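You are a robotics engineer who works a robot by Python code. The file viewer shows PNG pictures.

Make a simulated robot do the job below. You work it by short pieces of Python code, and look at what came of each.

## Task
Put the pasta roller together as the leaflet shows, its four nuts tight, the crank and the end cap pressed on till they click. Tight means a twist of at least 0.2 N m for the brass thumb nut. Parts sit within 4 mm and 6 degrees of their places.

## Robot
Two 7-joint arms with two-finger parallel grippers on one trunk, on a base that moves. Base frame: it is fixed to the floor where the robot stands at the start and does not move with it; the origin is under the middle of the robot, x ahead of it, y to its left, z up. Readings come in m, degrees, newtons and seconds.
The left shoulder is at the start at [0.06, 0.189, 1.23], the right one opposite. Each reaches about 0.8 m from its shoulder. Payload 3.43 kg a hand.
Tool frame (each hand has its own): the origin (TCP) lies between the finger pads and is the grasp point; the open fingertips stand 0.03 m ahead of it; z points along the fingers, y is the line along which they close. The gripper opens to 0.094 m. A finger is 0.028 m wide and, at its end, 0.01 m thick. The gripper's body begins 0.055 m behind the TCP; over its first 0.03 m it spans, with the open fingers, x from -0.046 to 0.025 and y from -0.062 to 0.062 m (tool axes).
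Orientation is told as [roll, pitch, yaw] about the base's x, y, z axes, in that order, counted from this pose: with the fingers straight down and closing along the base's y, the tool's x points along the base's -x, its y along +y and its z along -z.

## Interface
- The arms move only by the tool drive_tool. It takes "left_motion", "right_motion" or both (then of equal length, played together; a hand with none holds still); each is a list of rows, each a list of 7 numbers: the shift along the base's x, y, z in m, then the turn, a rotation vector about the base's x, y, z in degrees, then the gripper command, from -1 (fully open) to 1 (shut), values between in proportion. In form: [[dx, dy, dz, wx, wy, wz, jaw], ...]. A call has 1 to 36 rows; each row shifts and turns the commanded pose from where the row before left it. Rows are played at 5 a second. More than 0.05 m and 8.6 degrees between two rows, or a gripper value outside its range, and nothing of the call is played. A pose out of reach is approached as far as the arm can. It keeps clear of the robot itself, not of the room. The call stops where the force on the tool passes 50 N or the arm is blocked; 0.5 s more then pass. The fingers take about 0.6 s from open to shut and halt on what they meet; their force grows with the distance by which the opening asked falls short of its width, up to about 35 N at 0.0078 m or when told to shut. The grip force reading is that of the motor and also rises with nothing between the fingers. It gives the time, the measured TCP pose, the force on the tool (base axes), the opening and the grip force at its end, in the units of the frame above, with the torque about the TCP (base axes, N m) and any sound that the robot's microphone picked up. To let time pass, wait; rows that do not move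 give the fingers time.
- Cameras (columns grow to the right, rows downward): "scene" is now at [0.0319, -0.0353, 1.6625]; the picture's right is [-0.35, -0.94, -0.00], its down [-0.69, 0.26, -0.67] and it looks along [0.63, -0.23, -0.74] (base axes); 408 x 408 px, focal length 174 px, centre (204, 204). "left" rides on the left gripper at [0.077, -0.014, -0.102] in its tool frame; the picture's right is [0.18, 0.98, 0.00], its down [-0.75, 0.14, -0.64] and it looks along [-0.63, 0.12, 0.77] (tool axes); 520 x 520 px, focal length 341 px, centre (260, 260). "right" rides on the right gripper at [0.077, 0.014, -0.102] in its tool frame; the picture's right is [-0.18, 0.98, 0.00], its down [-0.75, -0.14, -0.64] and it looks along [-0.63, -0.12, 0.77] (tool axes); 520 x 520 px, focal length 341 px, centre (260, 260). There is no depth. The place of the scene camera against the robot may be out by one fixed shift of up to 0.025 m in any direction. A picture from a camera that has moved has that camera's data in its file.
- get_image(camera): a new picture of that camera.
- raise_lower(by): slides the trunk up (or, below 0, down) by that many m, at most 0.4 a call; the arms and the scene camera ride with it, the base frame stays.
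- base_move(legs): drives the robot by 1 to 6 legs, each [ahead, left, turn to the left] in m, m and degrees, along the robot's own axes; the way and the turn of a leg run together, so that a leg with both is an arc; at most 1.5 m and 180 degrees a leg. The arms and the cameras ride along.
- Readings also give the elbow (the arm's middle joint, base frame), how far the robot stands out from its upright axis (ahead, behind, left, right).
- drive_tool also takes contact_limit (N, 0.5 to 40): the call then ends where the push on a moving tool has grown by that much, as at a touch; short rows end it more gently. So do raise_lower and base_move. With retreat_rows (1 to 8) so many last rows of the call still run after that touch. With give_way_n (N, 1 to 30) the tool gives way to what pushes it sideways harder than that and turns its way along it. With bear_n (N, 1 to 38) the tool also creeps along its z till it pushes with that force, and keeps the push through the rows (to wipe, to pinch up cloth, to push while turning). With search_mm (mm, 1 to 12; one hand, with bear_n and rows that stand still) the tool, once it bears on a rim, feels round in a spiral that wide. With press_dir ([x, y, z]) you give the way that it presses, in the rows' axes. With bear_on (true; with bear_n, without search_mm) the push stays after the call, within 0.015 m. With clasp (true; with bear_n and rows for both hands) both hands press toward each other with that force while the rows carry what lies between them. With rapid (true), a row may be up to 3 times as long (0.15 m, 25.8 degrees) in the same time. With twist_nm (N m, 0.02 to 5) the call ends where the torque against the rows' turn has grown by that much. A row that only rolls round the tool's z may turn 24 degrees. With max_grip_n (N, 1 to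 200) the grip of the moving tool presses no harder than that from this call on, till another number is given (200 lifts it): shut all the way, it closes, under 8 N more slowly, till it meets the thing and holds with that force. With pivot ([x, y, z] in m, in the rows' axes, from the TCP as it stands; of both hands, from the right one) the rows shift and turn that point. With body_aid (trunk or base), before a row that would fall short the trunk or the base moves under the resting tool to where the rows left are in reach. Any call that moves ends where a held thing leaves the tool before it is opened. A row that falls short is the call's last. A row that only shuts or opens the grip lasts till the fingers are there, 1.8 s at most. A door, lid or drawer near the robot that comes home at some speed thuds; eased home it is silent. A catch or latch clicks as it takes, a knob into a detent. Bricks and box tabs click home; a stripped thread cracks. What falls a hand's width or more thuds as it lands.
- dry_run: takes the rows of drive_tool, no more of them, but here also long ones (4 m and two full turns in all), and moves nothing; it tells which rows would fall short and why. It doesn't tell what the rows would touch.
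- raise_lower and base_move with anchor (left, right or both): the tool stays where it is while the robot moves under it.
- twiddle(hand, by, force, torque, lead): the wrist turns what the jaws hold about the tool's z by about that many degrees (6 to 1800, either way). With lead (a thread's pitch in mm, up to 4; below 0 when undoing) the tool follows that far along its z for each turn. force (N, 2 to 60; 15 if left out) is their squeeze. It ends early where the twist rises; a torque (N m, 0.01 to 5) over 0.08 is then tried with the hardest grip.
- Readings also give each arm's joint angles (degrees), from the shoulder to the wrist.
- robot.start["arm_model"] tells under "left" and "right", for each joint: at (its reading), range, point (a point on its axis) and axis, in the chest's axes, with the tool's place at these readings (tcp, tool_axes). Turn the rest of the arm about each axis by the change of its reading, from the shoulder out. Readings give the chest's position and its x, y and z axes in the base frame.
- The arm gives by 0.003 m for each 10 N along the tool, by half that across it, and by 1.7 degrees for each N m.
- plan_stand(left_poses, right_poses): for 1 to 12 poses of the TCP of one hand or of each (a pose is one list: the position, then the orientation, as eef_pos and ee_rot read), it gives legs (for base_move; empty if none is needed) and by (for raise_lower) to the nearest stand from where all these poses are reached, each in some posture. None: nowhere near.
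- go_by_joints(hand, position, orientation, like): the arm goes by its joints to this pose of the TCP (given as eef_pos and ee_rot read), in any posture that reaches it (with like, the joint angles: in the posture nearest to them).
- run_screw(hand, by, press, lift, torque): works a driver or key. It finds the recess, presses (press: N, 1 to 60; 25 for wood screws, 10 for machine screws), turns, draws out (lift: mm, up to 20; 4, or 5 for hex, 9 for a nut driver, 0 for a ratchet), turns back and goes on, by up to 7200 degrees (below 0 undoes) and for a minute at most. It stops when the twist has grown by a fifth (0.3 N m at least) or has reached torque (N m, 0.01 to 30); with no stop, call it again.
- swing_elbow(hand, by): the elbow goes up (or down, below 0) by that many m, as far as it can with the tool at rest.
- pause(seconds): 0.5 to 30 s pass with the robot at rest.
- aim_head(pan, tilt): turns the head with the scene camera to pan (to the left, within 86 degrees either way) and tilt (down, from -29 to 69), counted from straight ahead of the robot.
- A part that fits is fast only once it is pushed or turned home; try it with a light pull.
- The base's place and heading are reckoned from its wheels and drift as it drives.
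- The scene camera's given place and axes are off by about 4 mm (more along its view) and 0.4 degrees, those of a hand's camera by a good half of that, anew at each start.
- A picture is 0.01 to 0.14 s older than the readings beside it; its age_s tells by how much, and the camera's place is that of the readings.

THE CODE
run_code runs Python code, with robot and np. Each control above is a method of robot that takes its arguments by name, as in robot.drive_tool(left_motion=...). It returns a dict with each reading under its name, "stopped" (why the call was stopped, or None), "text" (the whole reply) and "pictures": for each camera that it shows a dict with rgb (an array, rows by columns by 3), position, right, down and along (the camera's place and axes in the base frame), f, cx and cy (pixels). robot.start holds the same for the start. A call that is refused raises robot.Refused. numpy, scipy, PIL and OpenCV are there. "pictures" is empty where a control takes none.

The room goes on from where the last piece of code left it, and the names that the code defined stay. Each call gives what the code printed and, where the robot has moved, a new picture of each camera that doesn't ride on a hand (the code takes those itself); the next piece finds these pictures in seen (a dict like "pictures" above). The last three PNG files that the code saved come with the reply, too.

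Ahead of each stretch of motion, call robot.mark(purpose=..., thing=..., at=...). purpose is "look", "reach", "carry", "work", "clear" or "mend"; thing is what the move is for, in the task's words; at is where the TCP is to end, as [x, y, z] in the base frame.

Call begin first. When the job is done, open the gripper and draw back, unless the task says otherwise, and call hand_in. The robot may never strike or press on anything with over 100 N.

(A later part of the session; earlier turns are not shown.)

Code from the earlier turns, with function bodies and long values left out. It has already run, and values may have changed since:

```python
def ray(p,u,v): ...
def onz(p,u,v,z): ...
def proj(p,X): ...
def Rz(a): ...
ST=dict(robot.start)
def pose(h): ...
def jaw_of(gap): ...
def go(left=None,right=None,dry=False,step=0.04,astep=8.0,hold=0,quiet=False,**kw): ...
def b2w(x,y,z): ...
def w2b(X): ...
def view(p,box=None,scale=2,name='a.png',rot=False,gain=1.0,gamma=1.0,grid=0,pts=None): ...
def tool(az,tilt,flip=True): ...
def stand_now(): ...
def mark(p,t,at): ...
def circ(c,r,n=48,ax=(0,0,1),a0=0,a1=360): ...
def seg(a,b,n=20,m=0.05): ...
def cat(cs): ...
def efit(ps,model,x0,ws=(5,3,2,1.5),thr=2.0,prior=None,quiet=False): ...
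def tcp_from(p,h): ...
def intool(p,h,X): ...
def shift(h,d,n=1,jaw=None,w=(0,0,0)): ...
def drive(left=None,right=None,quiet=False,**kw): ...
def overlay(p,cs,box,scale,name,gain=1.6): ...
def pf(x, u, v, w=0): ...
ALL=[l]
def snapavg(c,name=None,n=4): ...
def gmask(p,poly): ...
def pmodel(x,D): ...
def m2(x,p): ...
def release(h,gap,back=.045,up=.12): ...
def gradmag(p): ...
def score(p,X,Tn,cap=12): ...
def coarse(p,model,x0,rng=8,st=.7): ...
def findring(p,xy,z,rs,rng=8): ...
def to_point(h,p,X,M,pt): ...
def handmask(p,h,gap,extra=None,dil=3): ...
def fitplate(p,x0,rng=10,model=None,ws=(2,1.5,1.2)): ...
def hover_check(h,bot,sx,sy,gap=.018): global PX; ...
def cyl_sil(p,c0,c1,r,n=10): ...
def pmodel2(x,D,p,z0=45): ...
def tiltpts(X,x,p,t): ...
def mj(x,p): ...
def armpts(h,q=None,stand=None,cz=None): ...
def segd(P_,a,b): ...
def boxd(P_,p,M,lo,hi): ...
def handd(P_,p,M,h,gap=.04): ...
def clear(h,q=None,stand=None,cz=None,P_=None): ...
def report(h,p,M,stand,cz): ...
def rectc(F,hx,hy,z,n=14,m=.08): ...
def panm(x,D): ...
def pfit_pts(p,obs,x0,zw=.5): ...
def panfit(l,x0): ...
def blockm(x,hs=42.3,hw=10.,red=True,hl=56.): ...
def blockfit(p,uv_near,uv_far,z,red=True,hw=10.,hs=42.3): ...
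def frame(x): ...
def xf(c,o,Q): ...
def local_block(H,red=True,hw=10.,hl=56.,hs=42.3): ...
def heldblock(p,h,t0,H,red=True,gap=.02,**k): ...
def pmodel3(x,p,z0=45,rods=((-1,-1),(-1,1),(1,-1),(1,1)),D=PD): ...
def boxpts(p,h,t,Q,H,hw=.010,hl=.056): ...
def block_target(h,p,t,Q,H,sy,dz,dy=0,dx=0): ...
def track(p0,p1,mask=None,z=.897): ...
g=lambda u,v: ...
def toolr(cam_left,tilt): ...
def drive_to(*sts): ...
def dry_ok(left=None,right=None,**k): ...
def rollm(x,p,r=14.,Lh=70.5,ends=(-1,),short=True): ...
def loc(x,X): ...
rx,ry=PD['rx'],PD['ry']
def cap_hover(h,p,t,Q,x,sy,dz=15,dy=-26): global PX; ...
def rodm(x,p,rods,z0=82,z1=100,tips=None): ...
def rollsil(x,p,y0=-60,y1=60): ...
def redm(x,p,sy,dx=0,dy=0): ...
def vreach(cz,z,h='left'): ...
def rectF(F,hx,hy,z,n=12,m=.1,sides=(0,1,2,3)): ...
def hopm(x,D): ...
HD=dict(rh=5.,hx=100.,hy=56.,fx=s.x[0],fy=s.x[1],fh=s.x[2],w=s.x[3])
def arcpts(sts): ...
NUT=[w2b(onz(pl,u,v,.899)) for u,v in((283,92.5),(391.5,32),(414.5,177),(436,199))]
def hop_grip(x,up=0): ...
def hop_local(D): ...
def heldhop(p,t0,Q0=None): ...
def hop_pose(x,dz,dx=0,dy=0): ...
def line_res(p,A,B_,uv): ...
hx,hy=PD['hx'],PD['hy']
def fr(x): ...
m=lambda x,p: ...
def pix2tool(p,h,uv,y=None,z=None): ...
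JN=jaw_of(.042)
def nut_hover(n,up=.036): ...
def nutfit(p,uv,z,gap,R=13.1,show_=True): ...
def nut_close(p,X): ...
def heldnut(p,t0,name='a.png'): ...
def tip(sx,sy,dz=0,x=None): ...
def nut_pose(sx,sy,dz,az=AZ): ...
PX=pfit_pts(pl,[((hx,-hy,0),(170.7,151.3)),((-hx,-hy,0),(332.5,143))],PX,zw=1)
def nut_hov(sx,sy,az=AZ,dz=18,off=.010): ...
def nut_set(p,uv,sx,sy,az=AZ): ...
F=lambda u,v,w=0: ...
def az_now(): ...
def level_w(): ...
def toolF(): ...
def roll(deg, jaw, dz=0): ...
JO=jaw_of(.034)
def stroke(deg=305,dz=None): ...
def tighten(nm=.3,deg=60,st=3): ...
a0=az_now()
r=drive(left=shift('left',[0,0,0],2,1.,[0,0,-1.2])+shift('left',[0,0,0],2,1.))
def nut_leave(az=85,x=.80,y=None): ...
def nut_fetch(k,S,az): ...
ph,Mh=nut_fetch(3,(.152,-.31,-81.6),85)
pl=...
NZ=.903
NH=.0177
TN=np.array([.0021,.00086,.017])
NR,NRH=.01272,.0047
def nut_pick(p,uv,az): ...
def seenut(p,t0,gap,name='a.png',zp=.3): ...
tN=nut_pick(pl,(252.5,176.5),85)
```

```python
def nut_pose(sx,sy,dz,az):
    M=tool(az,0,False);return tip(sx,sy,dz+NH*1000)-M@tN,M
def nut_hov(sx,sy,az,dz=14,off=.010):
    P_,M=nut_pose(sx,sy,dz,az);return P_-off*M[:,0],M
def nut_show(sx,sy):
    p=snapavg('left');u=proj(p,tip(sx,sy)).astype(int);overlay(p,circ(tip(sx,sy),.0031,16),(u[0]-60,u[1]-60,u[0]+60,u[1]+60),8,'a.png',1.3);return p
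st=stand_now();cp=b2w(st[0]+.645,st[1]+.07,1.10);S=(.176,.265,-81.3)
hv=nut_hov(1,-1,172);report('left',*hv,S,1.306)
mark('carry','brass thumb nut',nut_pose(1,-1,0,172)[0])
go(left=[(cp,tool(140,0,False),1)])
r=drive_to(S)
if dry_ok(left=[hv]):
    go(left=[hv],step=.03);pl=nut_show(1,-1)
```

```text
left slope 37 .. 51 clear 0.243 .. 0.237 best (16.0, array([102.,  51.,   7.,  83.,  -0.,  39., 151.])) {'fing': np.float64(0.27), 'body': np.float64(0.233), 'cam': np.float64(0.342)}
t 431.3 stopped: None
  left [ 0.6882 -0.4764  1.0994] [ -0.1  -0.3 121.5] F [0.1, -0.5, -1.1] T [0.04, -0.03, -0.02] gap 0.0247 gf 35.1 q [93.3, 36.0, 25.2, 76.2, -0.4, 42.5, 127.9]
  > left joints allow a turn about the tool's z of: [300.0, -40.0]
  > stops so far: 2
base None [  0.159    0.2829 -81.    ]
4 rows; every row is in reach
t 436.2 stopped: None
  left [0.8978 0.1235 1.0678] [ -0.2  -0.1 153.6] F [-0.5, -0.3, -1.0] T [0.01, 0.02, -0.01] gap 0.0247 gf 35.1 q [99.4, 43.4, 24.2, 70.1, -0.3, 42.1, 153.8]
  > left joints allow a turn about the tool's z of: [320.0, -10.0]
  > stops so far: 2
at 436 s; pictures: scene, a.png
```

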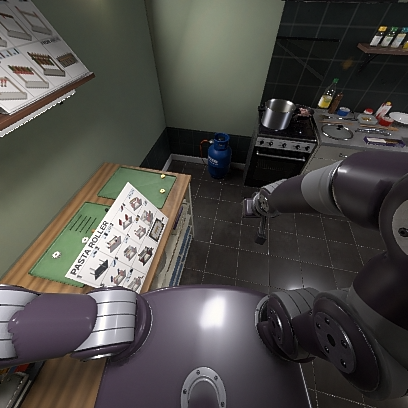

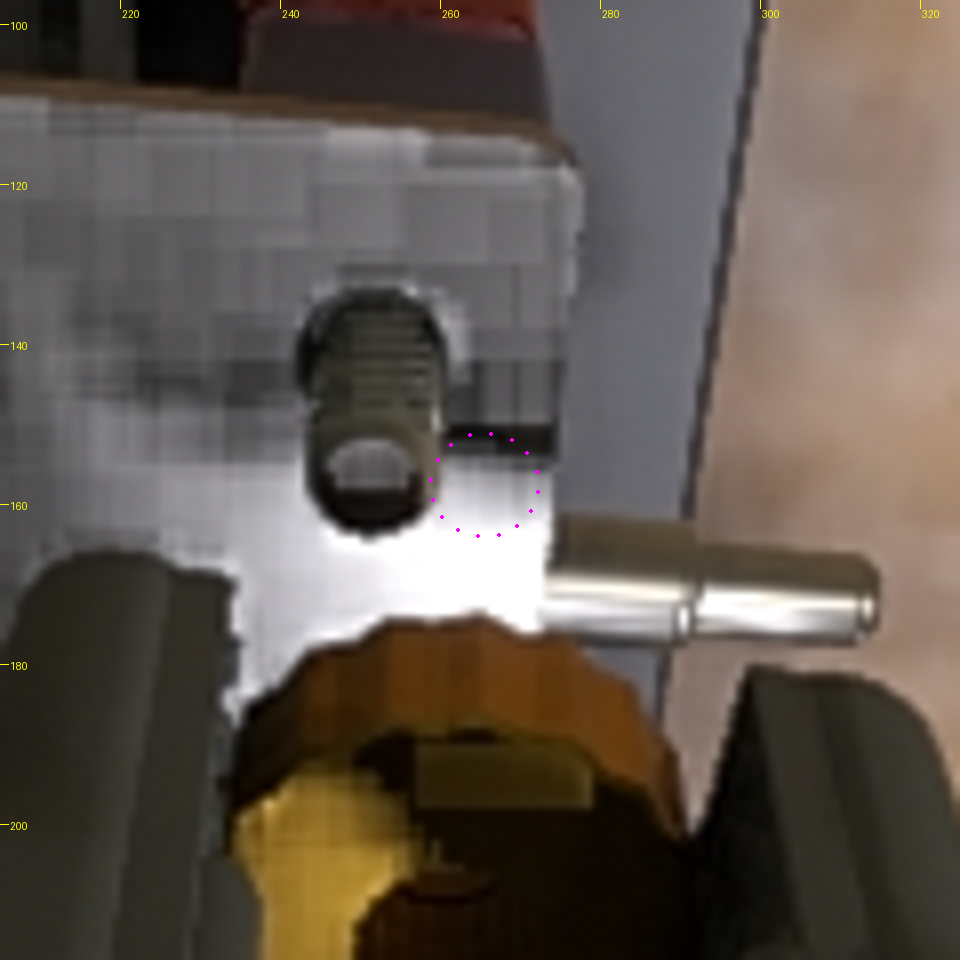

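```python
def nut_set(p,uv,sx,sy,az):
    global PX
    T=onz(p,*uv,tip(sx,sy)[2]);e=w2b(T-tip(sx,sy))*1000;print('tip off model',e);PX=PX+np.array([e[0],e[1],0,0])
    d,w=to_point('left',p,T+[0,0,NH+.004],tool(az,0,False),tN);z0=pose('left')[0][2]+d[2]-.004
    drive(left=shift('left',d,2,w=w),quiet=True)
    q=snapavg('left');d2,w2=to_point('left',q,T+[0,0,NH+.004],tool(az,0,False),tN);print('rest',w2b(d2)*1000)
    d2[2]=0
    r=drive(left=shift('left',.5*d2+[0,0,-.002],1)+shift('left',[0,0,-.020],6),contact_limit=4)
    print('below tip',(z0-pose('left')[0][2])*1000,toolF(),r.get('heard'));return z0,T
z0,T=nut_set(pl,(251.4,157.6),1,-1,172)
pl=snapavg('left');view(pl,(190,130,330,260),7,'a.png',gain=1.5)
```

```text
tip off model [-0.284   6.5356  0.    ]
rest [-2.5111 -3.6174 -0.3536]
t 438.4 stopped: stopped in row 4 (left hand): the force on the tool changed by as much as was asked; the commanded pose now lies on the row's line, as far along as the tool got
  left [0.9112 0.1263 1.0538] [  0.3   0.2 153.5] F [-0.4, 0.1, -0.7] T [0.0, -0.02, 0.0] gap 0.0247 gf 34.9 q [100.0, 47.7, 22.9, 66.2, 0.5, 43.2, 152.6]
  > left joints allow a turn about the tool's z of: [320.0, -20.0]
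  > stops so far: 2
  > stopped in row 4 (left hand): the force on the tool changed by as much as was asked; the commanded pose now lies on the row's line, as far along as the tool got
below tip -0.07667402348787711 (array([-0.4,  0.1,  0.7]), array([0.01, 0.02, 0.  ])) None
at 438 s; pictures: scene, a.png
```

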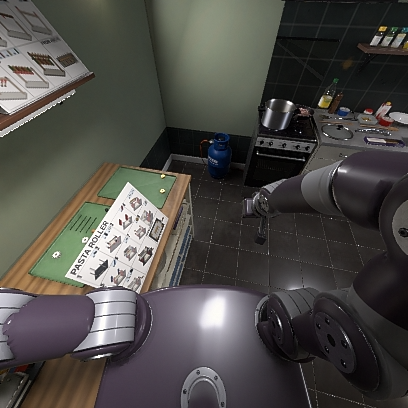

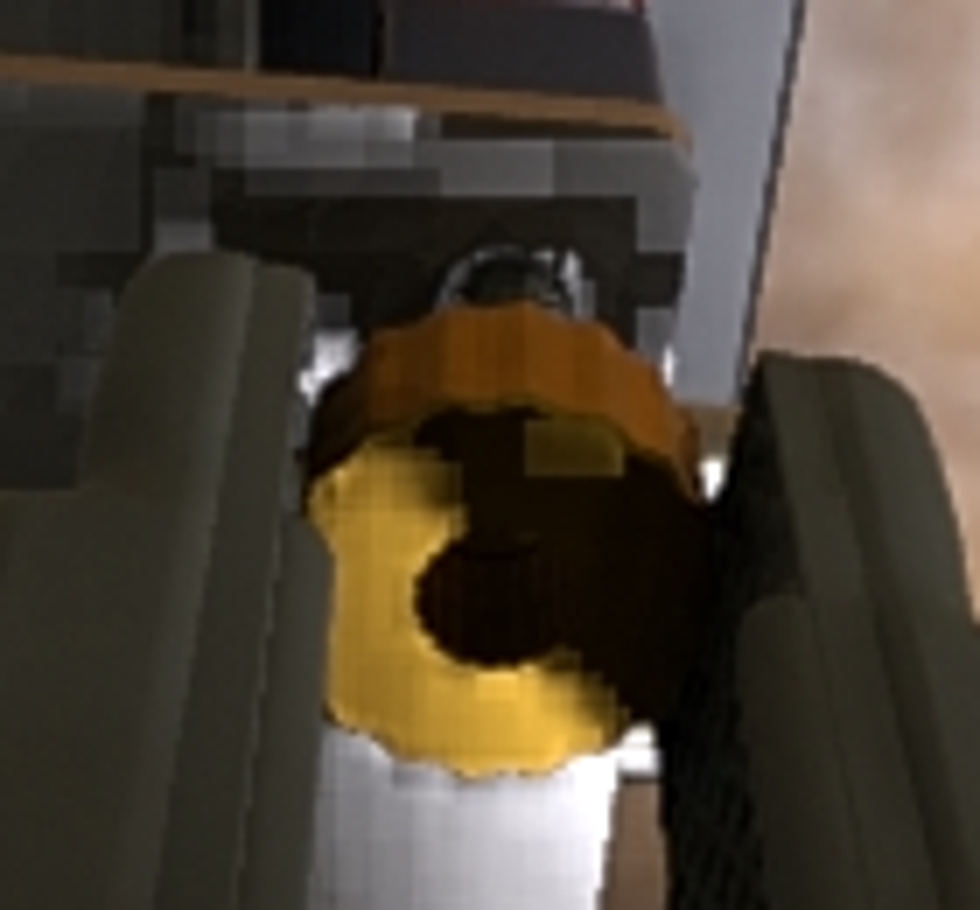

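```python
ph_=[p for p in ALL if p.get('cam')=='left'][-3];pn=pl
def hopedges(x,p,sx,sy):
    F=lambda u,v,w=103:pf(np.r_[x[:3],PX[3]],u,v,w)
    return cat([seg(F(sx*HD['hy'],sy*15),F(sx*HD['hy'],sy*92),30,0),seg(F(sx*50,sy*HD['hx']),F(sx*5,sy*HD['hx']),20,0)])
for p in(ph_,pn): handmask(p,'left',.025,extra=(lambda a,B:np.array([a+B@(tN+[.0135*np.cos(k),.0135*np.sin(k),z]) for k in np.arange(0,6.3,.3) for z in(0,.012)]))(*tcp_from(p,'left')),dil=2)
xa=efit(ph_,lambda x,p:hopedges(x,p,1,-1),PX[:3],ws=(3,2,1.5),prior=[0,0,2]);xb=efit(pn,lambda x,p:hopedges(x,p,1,-1),xa,ws=(5,3,2,1.5),prior=[0,0,2])
overlay(ph_,hopedges(xa,ph_,1,-1),(100,80,330,260),4.5,'a.png',1.3)
T2=T+pf(np.r_[xb,PX[3]],rx,-ry)-pf(np.r_[xa,PX[3]],rx,-ry);print(intool(pn,'left',T2)*1000,tN*1000)
a,B=tcp_from(pn,'left');overlay(pn,cat([hopedges(xb,pn,1,-1),circ(T2-[0,0,.0195],.0047,20)]),(100,80,330,260),4.5,'b.png',1.5)
```

```text
fit [786.33 495.    -1.83] n 39 / 50 inl 39 med 0.13
   fit [787.33 495.39  -1.86] n 32 / 50 inl 32 med 0.12
[ 3.3389  1.2495 33.8569] [ 2.5216  0.3824 17.0264]
at 438 s; pictures: a.png, b.png
```

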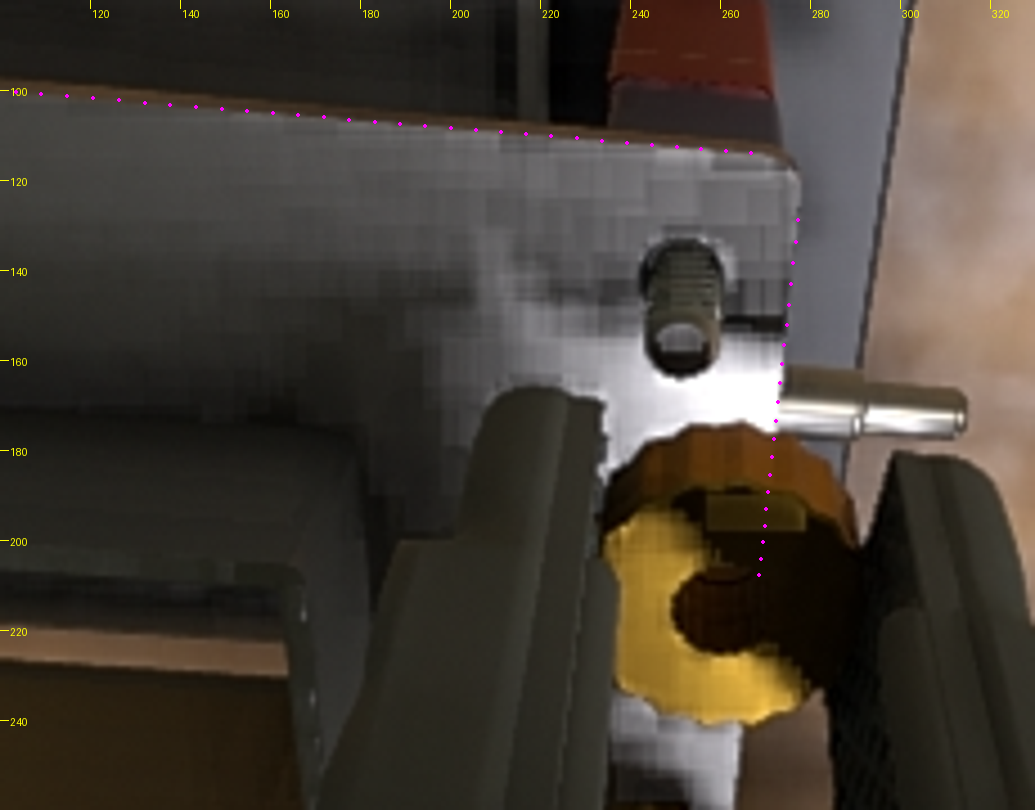

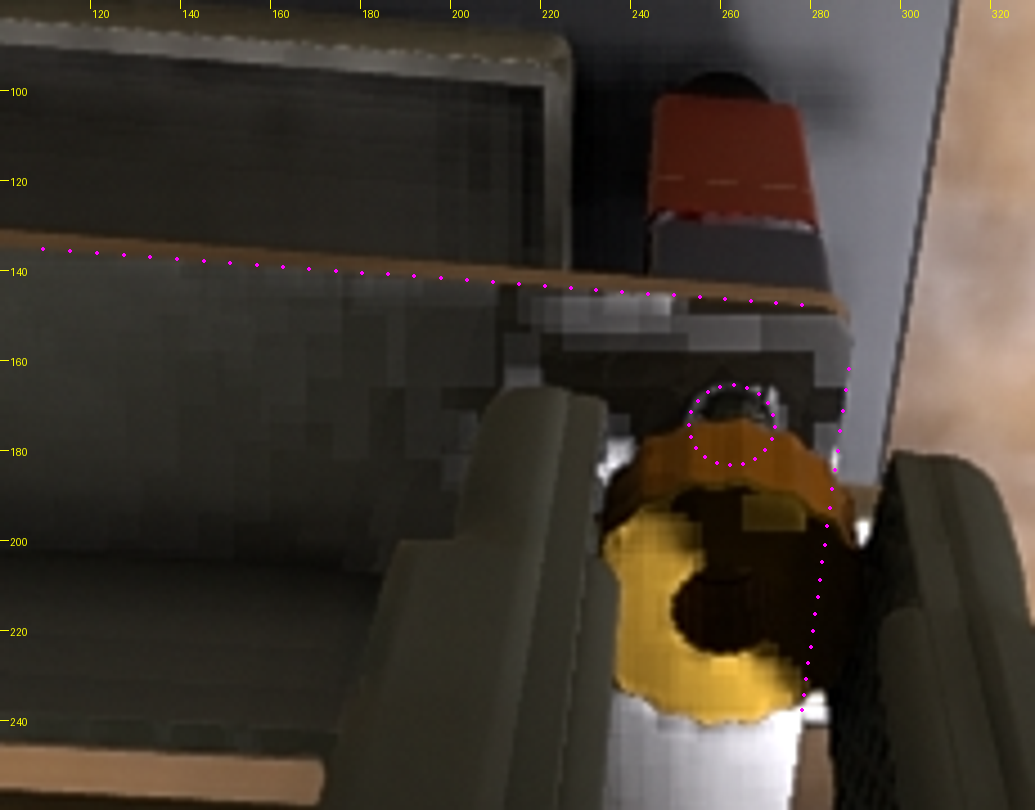

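```python
e=intool(pn,'left',T2)-tN;e[2]=0;_,M=pose('left')
r=drive(left=shift('left',M@e+[0,0,.0005],1)+shift('left',[0,0,-.018],6),contact_limit=4)
print('below tip',(z0-pose('left')[0][2])*1000,toolF(),r.get('heard'))
pl=snapavg('left');view(pl,(190,130,330,260),7,'a.png',gain=1.5)
```

```text
t 440.3 stopped: stopped in row 7 (left hand): the force on the tool changed by as much as was asked; the commanded pose now lies on the row's line, as far along as the tool got
  left [0.9106 0.125  1.0404] [  0.2   0.1 153.5] F [0.3, 1.5, 0.9] T [0.08, -0.02, -0.01] gap 0.0247 gf 34.8 q [99.7, 49.4, 23.2, 65.4, 0.2, 42.1, 153.1]
  > left joints allow a turn about the tool's z of: [320.0, -10.0]
  > stops so far: 2
  > stopped in row 7 (left hand): the force on the tool changed by as much as was asked; the commanded pose now lies on the row's line, as far along as the tool got
below tip 13.323325976512201 (array([-0.4, -1.5, -0.9]), array([ 0.08, -0.02,  0.01])) None
at 440 s; pictures: scene, a.png
```

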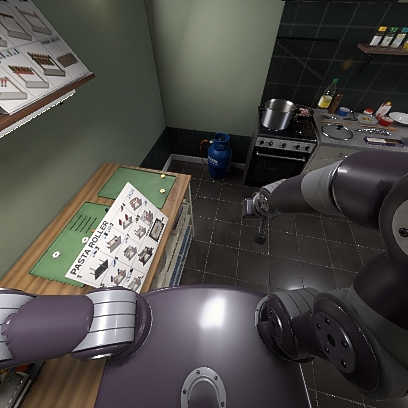

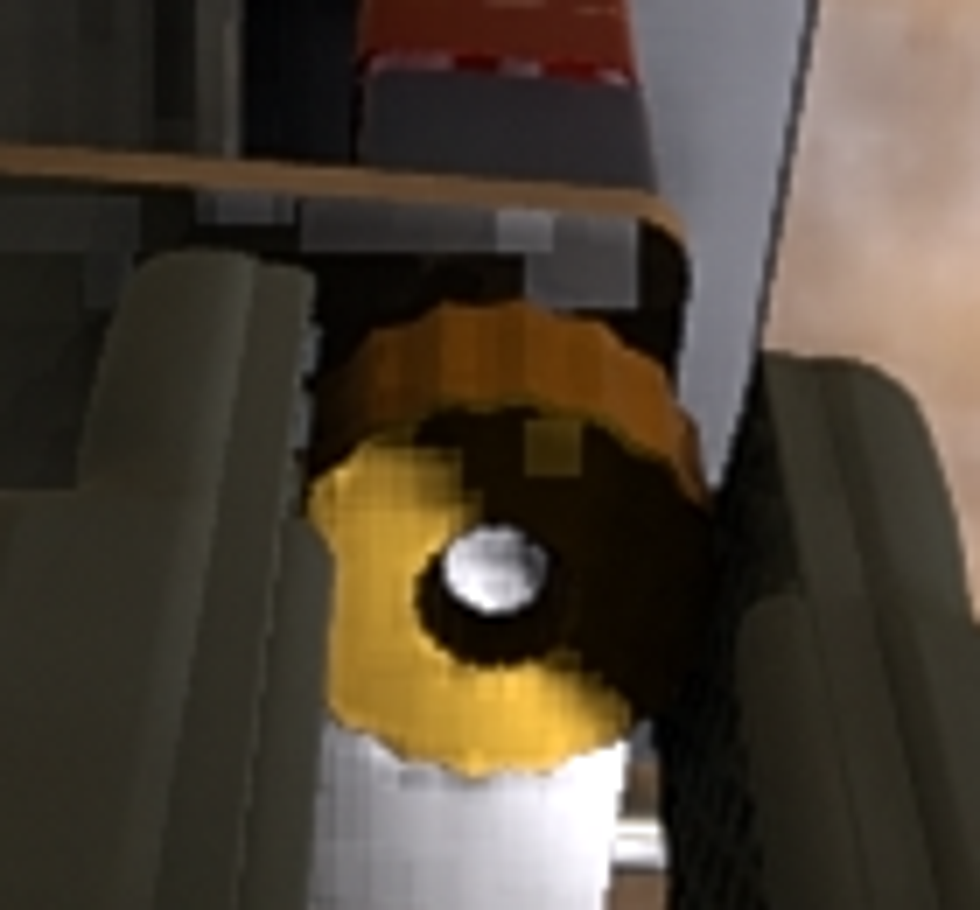

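```python
def run_nut(deg,first=None,maxn=7):
    mark('work','brass thumb nut',pose('left')[0]+[0,0,-.0055]);tot=0
    for k in range(maxn):
        dg=first if (k==0 and first) else deg
        rows=[] if k==0 else shift('left',[0,0,0],1,JO)+roll(-deg,JO)+shift('left',[0,0,0],1,1.)
        r=drive(left=rows+roll(dg,1.,-dg/360*.00125),twist_nm=.15,max_grip_n=15,quiet=True)
        F_,T_=toolF();print(k,r['stopped'],'z',ST['left_eef_pos'][2],'q7',ST['left_joint angles'][6],F_,T_,ST['left_finger_gap'],r.get('heard'))
        if r['stopped'] or np.linalg.norm(F_)>8: return r
r=run_nut(310)
pl=snapavg('left');t=seenut(pl,TN,.025)
```

```text
0 None z 1.0399 q7 -157.0 [ 2.7 -0.6  1.7] [-0.02  0.09 -0.04] 0.0248 None
1 None z 1.0386 q7 -157.0 [ 1.5  1.8 -1.2] [-0.06  0.04  0.02] 0.0236 None
2 None z 1.0377 q7 -157.0 [ 5.5  1.1 -0.1] [ 0.01  0.02 -0.05] 0.0236 None
3 None z 1.0354 q7 -157.1 [ 3.   0.3 -0.2] [ 0.01  0.01 -0.03] 0.0236 None
4 stopped in row 28 (left hand): the torque grew by the amount asked; the commanded pose is now the measured one z 1.0353 q7 -69.7 [-1.2  0.1  0.2] [-0.08  0.01 -0.07] 0.0237 None
   fit [ 1.51  0.54 17.31] n 61 / 102 inl 49 med 0.29
pixel [260.8 217.6]
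at 474 s; pictures: scene, a.png
```

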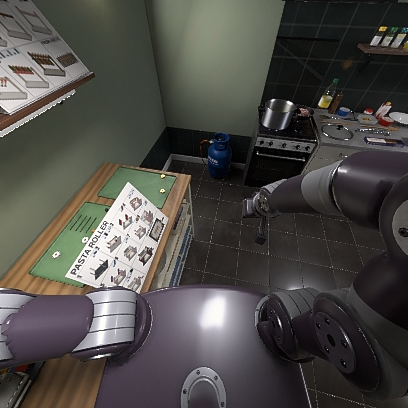

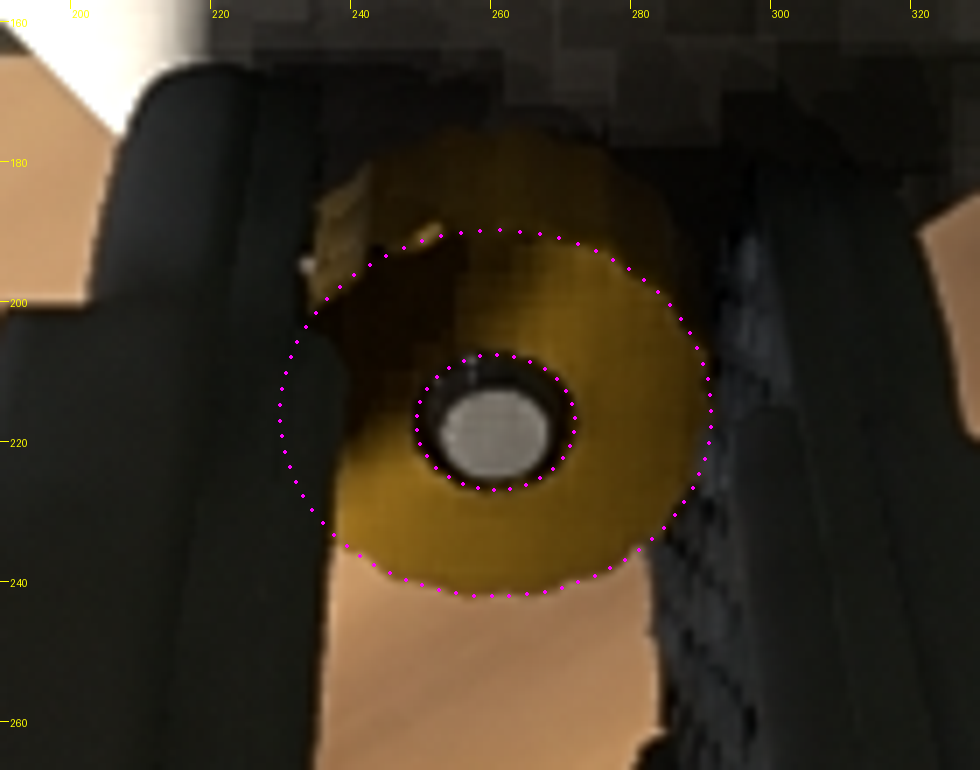

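```python
def tighten(goal=.34):
    drive(left=shift('left',[0,0,0],1,1.),max_grip_n=200,quiet=True)
    for k in range(12):
        tq=ST['left_wrist_torque'][2];print('  Tz',tq,toolF()[0],ST['left_finger_gap'],'q7',ST['left_joint angles'][6])
        if tq>=goal-.045: return tq
        dg=float(np.clip((goal-tq)/.11,1.0,3.5))
        r=drive(left=shift('left',[0,0,0],2,1.,[0,0,-dg])+shift('left',[0,0,0],1,1.),quiet=True)
        if r.get('heard') or r['stopped']: print(r.get('heard'),r['stopped']);return
print(tighten())
pl=snapavg('left');view(pl,(0,0,520,340),2,'a.png',gain=1.3)
```

```text
Tz 0.07 [0.7 1.6 0.2] 0.0233 q7 -70.0
  Tz 0.29 [0.4 2.8 0. ] 0.0233 q7 -71.6
  Tz 0.29 [1.4 1.  0.5] 0.0233 q7 -72.4
  Tz 0.32 [ 0.6  4.1 -0.2] 0.0233 q7 -73.7
0.32
at 476 s; pictures: scene, a.png
```

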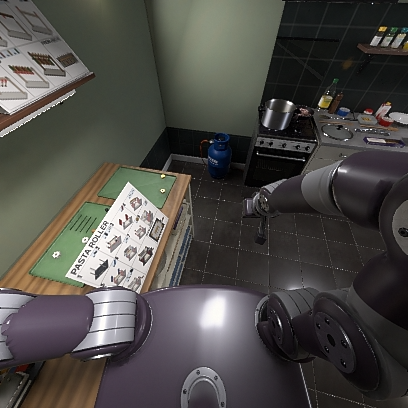

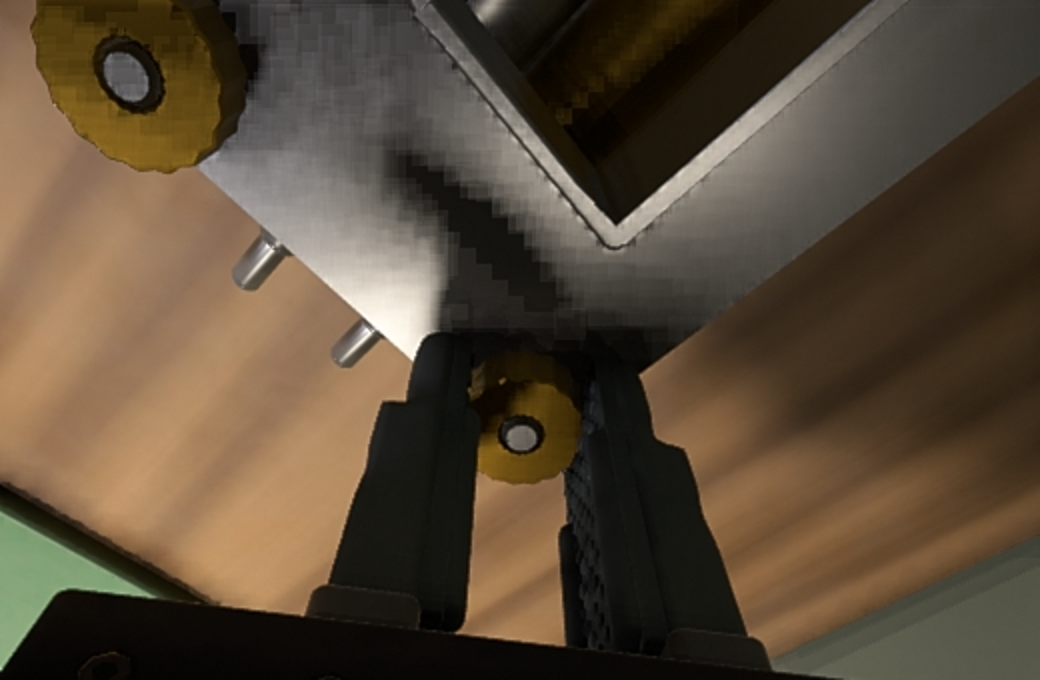

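```python
pt0=[p for p in ALL if p.get('cam')=='left' and abs(p['t']-420.5)<.2][0]
xw=pfit_pts(pt0,[((hx,-hy,0),(191,91.5)),((-hx,-hy,0),(362.5,114))],[786,488,-1.5,897],zw=1)
for uv in((2,289.3),(430,329),(458,331)):
    X=onz(pt0,*uv,.886);print(Rz(-xw[2])@(w2b(X)*1000-np.array([xw[0],xw[1],0])))
view(pt0,(0,270,520,345),2.6,'a.png',gain=1.6,grid=10)
S4=(.160,-.17,-81.4)
for k in(1,0):
    for az in(20,60,100): report('left',b2w(NUT[k][0],NUT[k][1],.92),tool(az,0,False),S4,1.306)
for S in((.176,.31,-81.3),(.176,.33,-81.3)):
  for cz in(1.306,1.36):
    for sx in(-1,1):
        print(S,cz,sx,end=' ');report('left',*nut_pose(sx,1,14,180),S,cz)
```

```text
pts fit [788.52 488.31  -1.36 896.94] res [-0.1  0.   0.1  0.  -0.1]
[322.9413 153.6173 886.    ]
[-269.7676  163.0413  886.    ]
[-312.7569  162.4304  886.    ]
left slope 73 .. 90 clear 0.126 .. 0.126 best (46.9, array([30., 41., 48., 91., -0.,  0., 71.])) {'fing': np.float64(0.13), 'body': np.float64(0.096), 'cam': np.float64(0.195)}
left slope 73 .. 90 clear 0.126 .. 0.126 best (46.9, array([ 30.,  41.,  48.,  91.,  -0.,   0., 111.])) {'fing': np.float64(0.139), 'body': np.float64(0.099), 'cam': np.float64(0.222)}
left slope 73 .. 90 clear 0.126 .. 0.126 best (20.7, array([ 30.,  26.,  74.,  71.,  -0.,   9., 151.])) {'fing': np.float64(0.156), 'body': np.float64(0.116), 'cam': np.float64(0.22)}
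left slope 45 .. 73 clear 0.184 .. 0.205 best (36.0, array([23., 64., 17., 81., -0., 19., 78.])) {'fing': np.float64(0.263), 'body': np.float64(0.226), 'cam': np.float64(0.313)}
left slope 45 .. 73 clear 0.184 .. 0.205 best (36.0, array([ 23.,  64.,  17.,  81.,  -0.,  19., 118.])) {'fing': np.float64(0.269), 'body': np.float64(0.227), 'cam': np.float64(0.348)}
left slope 45 .. 73 clear 0.184 .. 0.205 best (14.0, array([ 23.,  43.,  79.,  18.,  -0.,  40., 158.])) {'fing': np.float64(0.288), 'body': np.float64(0.248), 'cam': np.float64(0.351)}
(0.176, 0.31, -81.3) 1.306 -1 left slope 37 .. 51 clear 0.257 .. 0.256 best (8.6, array([120.,  38.,  38.,  58.,  -0.,  46., 141.])) {'fing': np.float64(0.398), 'body': np.float64(0.367), 'cam': np.float64(0.453)}
(0.176, 0.31, -81.3) 1.306 1 left unreachable (-0.0, array([115.,  65.,   4.,  56.,  -0.,  55., 147.]))
(0.176, 0.31, -81.3) 1.36 -1 left slope 37 .. 56 clear 0.287 .. 0.284 best (8.6, array([120.,  41.,  53.,  40.,  -0.,  46., 141.])) {'fing': np.float64(0.398), 'body': np.float64(0.367), 'cam': np.float64(0.453)}
(0.176, 0.31, -81.3) 1.36 1 left slope 37 .. 39 clear 0.284 .. 0.281 best (4.0, array([115.,  72.,   3.,  54.,  -0.,  51., 147.])) {'fing': np.float64(0.427), 'body': np.float64(0.391), 'cam': np.float64(0.493)}
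(0.176, 0.33, -81.3) 1.306 -1 left slope 37 .. 53 clear 0.265 .. 0.263 best (10.6, array([118.,  35.,  40.,  61.,  -0.,  44., 143.])) {'fing': np.float64(0.398), 'body': np.float64(0.367), 'cam': np.float64(0.453)}
(0.176, 0.33, -81.3) 1.306 1 left slope 37 .. 38 clear 0.263 .. 0.261 best (3.0, array([113.,  63.,   3.,  62.,  -0.,  52., 149.])) {'fing': np.float64(0.427), 'body': np.float64(0.391), 'cam': np.float64(0.493)}
(0.176, 0.33, -81.3) 1.36 -1 left slope 37 .. 58 clear 0.295 .. 0.295 best (10.6, array([118.,  37.,  56.,  43.,  -0.,  44., 143.])) {'fing': np.float64(0.398), 'body': np.float64(0.367), 'cam': np.float64(0.453)}
(0.176, 0.33, -81.3) 1.36 1 left slope 37 .. 42 clear 0.294 .. 0.291 best (7.0, array([113.,  69.,   5.,  58.,  -0.,  48., 149.])) {'fing': np.float64(0.427), 'body': np.float64(0.391), 'cam': np.float64(0.493)}
at 476 s; pictures: a.png
```

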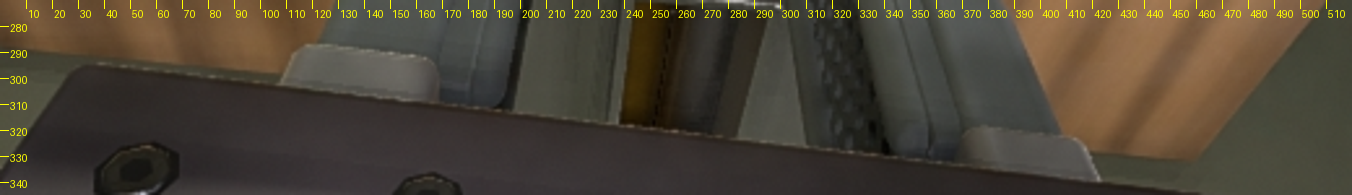

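```python
def getp(c,t): return [p for p in ALL if p.get('cam')==c and abs(p['t']-t)<.15][0]
w1,w2,w3=getp('left',296.6),getp('right',296.6),getp('right',283.8)
view(w1,(250,180,340,300),8,'a.png',gain=2.5,grid=10);view(w2,(420,190,520,300),8,'b.png',gain=2,grid=10);view(w3,(420,180,520,300),8,'c.png',gain=2,grid=10)
```

```text
at 476 s; pictures: a.png, b.png, c.png
```

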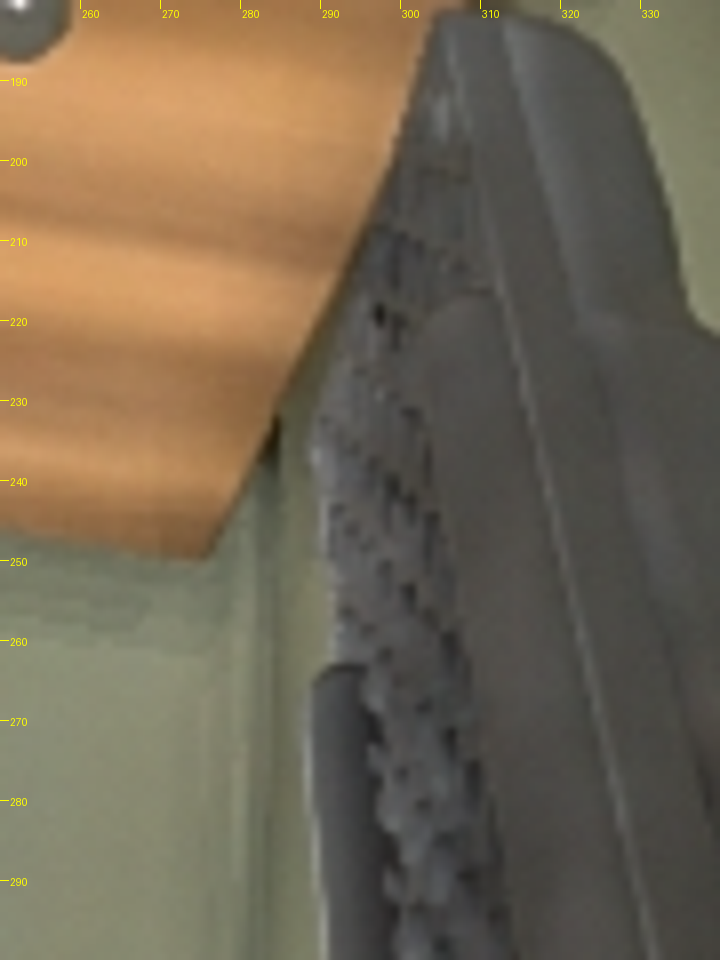

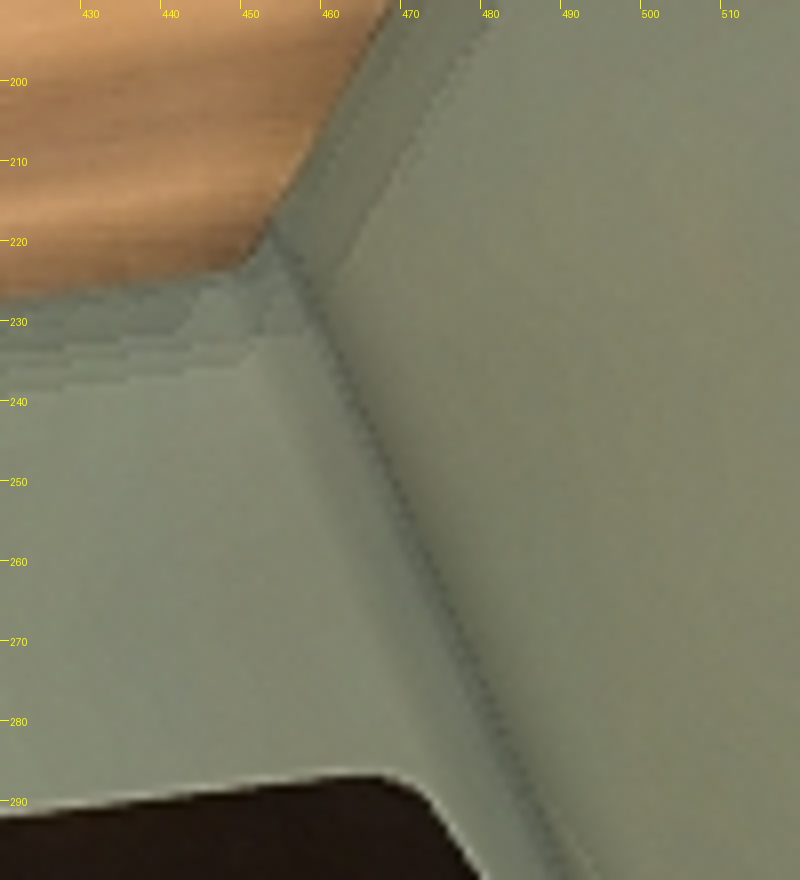

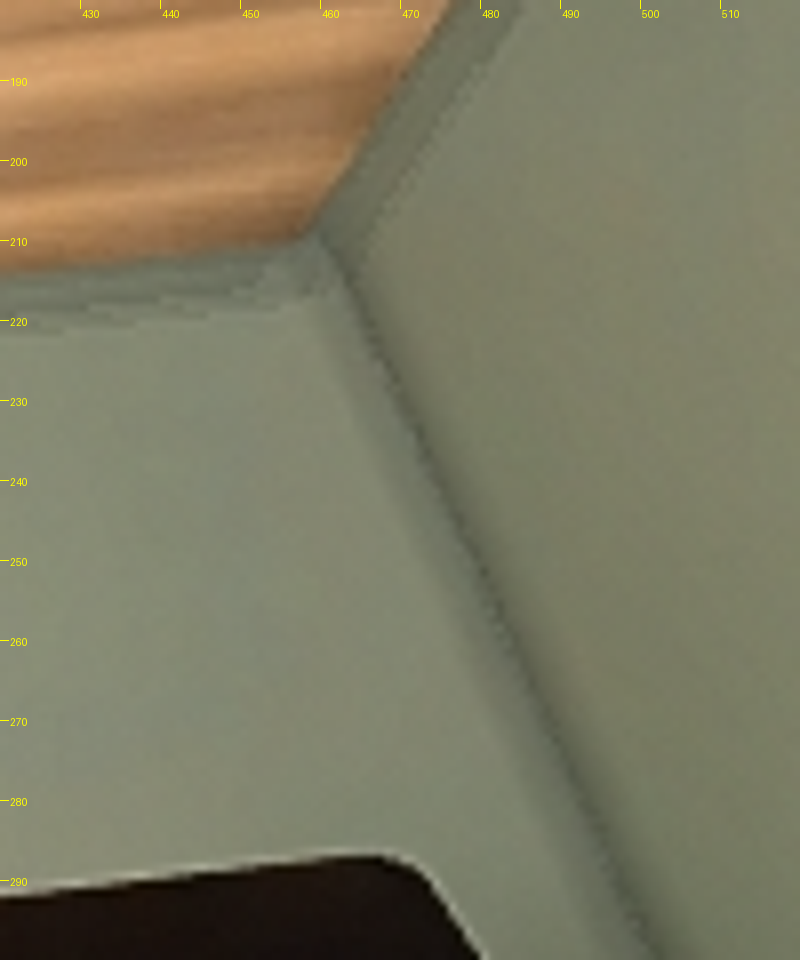

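```python
A=[];b=[]
for p,uv in((w1,(284.3,250)),(w1,(284,290)),(w2,(459.5,230)),(w2,(488,293)),(w3,(466,221)),(w3,(498,290))):
    o,d=ray(p,*uv);o=w2b(o)[:2];d=w2b(d)[:2];n=np.array([d[1],-d[0]])/np.linalg.norm(d);A.append(n);b.append(n@o)
c=np.linalg.lstsq(np.array(A),np.array(b),rcond=None)[0];print(c,np.array(A)@c-b)
for p,uv in((w1,(275.7,249.7)),(w2,(450,223.3)),(w3,(457.5,210))): print(w2b(onz(p,*uv,.886)))
print(Rz(1.0)[:2,:2]@(c*1000-[782.3,491.7]))
for p,uv in((w1,(330*1.0,150)),):pass
pq=getp('left',299.8)
for uv in((14,152.5),(429,9)): print(Rz(1.0)[:2,:2]@(w2b(onz(pq,*uv,.886))[:2]*1000-[782.3,491.7]))
view(seen['scene'] if 0 else getp('scene',283.8),(110,150,250,240),8,'a.png',gain=1.6)
```

```text
[1.1492 0.6625] [-0.0013  0.0009  0.0005  0.0012 -0.0008 -0.0006]
[1.1085 0.6398 0.886 ]
[1.1071 0.6343 0.886 ]
[1.1104 0.6328 0.886 ]
[363.8712 177.1796]
[312.016  151.0875]
[-317.9442  168.1133]
at 476 s; pictures: a.png
```

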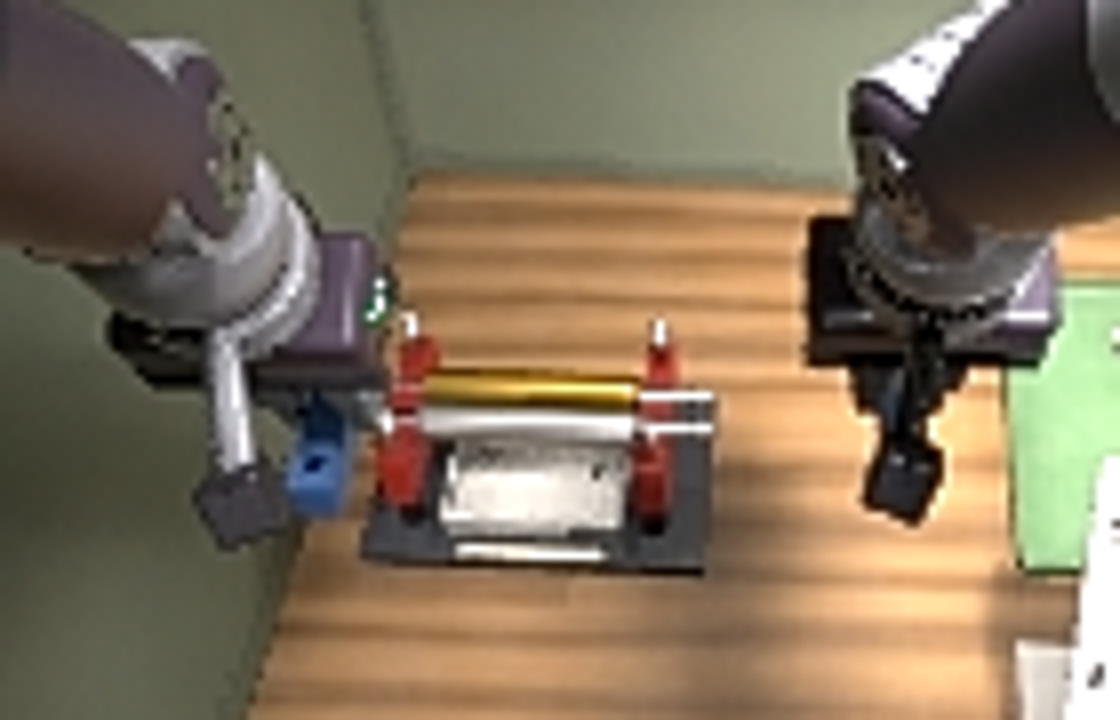

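```python
S=(.154,-.27,-80.5);report('left',b2w(NUT[0][0],NUT[0][1],.92),tool(75,0,False),S,1.306)
nut_leave(az=0,x=.82,y=stand_now()[1]-.02)
pl=snapavg('left');view(pl,(0,0,520,340),2,'a.png',gain=1.3,grid=20)
ph,Mh=nut_fetch(0,S,75)
p0,M0=pose('left');print(w2b(p0))
wl=[(ph+b2w(.05,.06,.045),tool(62,0,False),JN),(ph,Mh,JN)]
if dry_ok(left=wl):
    go(left=wl)
    pl=snapavg('left');view(pl,(0,0,520,340),2,'b.png',gain=1.4,grid=20,pts=[b2w(*NUT[0]),b2w(*NUT[1])])
```

```text
left slope 61 .. 88 clear 0.238 .. 0.244 best (48.2, array([ 32.,  53.,  30.,  92.,  -0.,   6., 124.])) {'fing': np.float64(0.276), 'body': np.float64(0.238), 'cam': np.float64(0.353)}
t 479.1 stopped: None
  left [ 0.8594 -0.0128  1.1041] [  0.2  -0.3 -18.9] F [0.3, 0.1, 0.4] T [0.0, 0.02, 0.03] gap 0.0419 gf 0.1 q [82.2, 35.0, 25.9, 75.5, -0.3, 43.3, -1.4]
  > left joints allow a turn about the tool's z of: [170.0, -170.0]
  > stops so far: 2
left slope 61 .. 88 clear 0.238 .. 0.244 best (48.2, array([ 32.,  53.,  30.,  92.,  -0.,   6., 124.])) {'fing': np.float64(0.276), 'body': np.float64(0.238), 'cam': np.float64(0.353)}
base None [  0.1606  -0.2746 -80.7   ]
[ 0.8161 -0.291   1.1039]
11 rows; every row is in reach
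t 485.8 stopped: None
  left [ 0.3741 -0.7204  0.9519] [ 0.2  0.1 56.2] F [0.7, -0.3, 0.7] T [0.03, -0.02, 0.01] gap 0.0419 gf 0.1 q [32.0, 38.3, 44.6, 86.7, 0.8, 10.5, 122.7]
  > left joints allow a turn about the tool's z of: [290.0, -50.0]
  > stops so far: 2
at 486 s; pictures: scene, a.png, b.png
```

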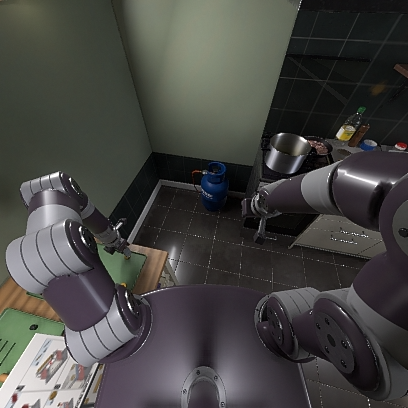

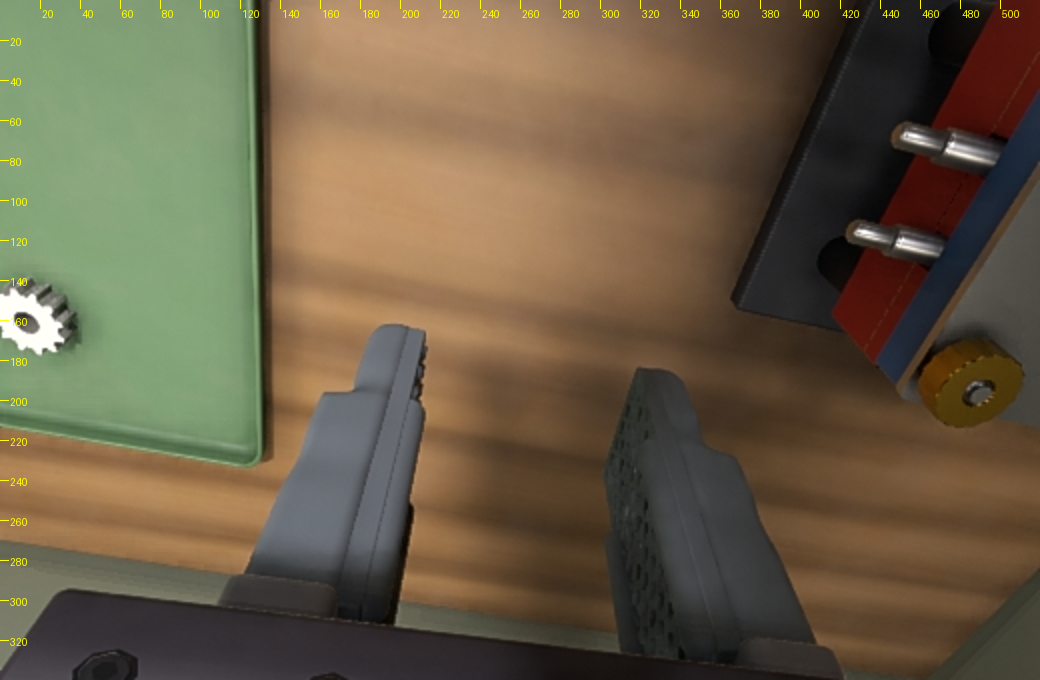

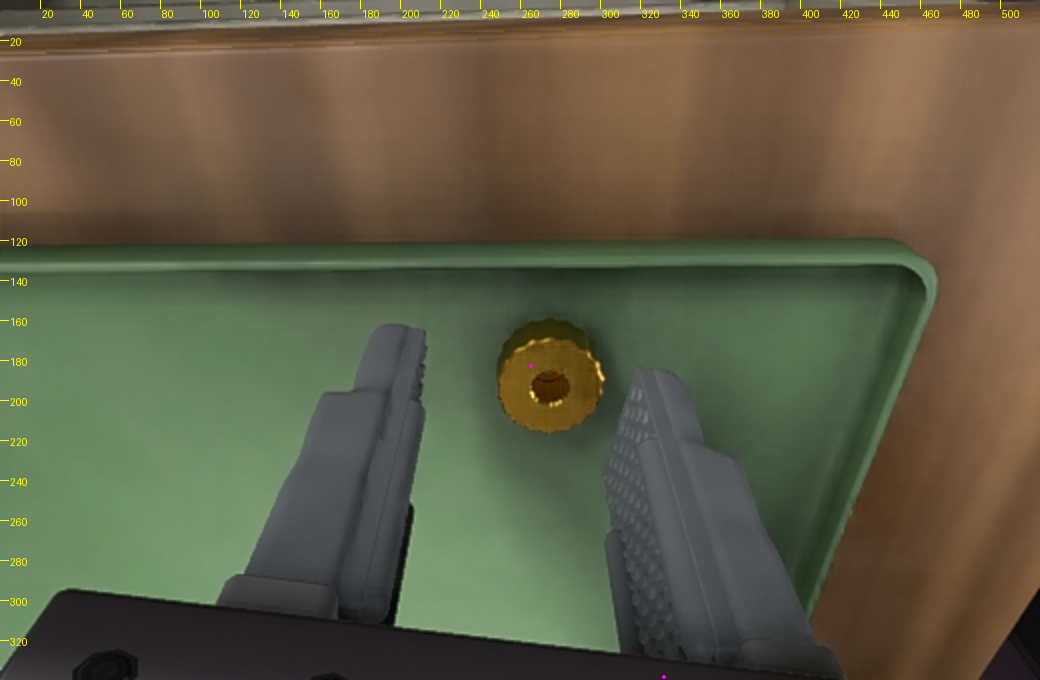

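```python
tN=nut_pick(pl,(275,194),75)
```

```text
fit [ 576.97 -556.89   12.95    4.5 ] n 90 / 90 inl 76 med 0.31
[ -6.3071   6.8339 -30.6864] [-0.1757 -0.064   0.2618]
   fit [ 577.2  -558.12   12.75    4.64] n 90 / 90 inl 65 med 0.3
in tool [ 1.5328 -0.4019 19.5155]
t 489.1 stopped: None
  left [ 0.3697 -0.7097  0.9485] [-0.1 -0.1 56.7] F [-0.7, -0.9, 0.1] T [-0.01, -0.01, 0.0] gap 0.0242 gf 35.7 q [31.7, 37.7, 45.6, 88.2, -1.9, 8.4, 126.1]
  > left joints allow a turn about the tool's z of: [290.0, -50.0]
  > stops so far: 2
   fit [ 0.45  0.48 21.32] n 65 / 102 inl 54 med 0.28
pixel [260.2 214.5]
at 489 s; pictures: scene, a.png
```

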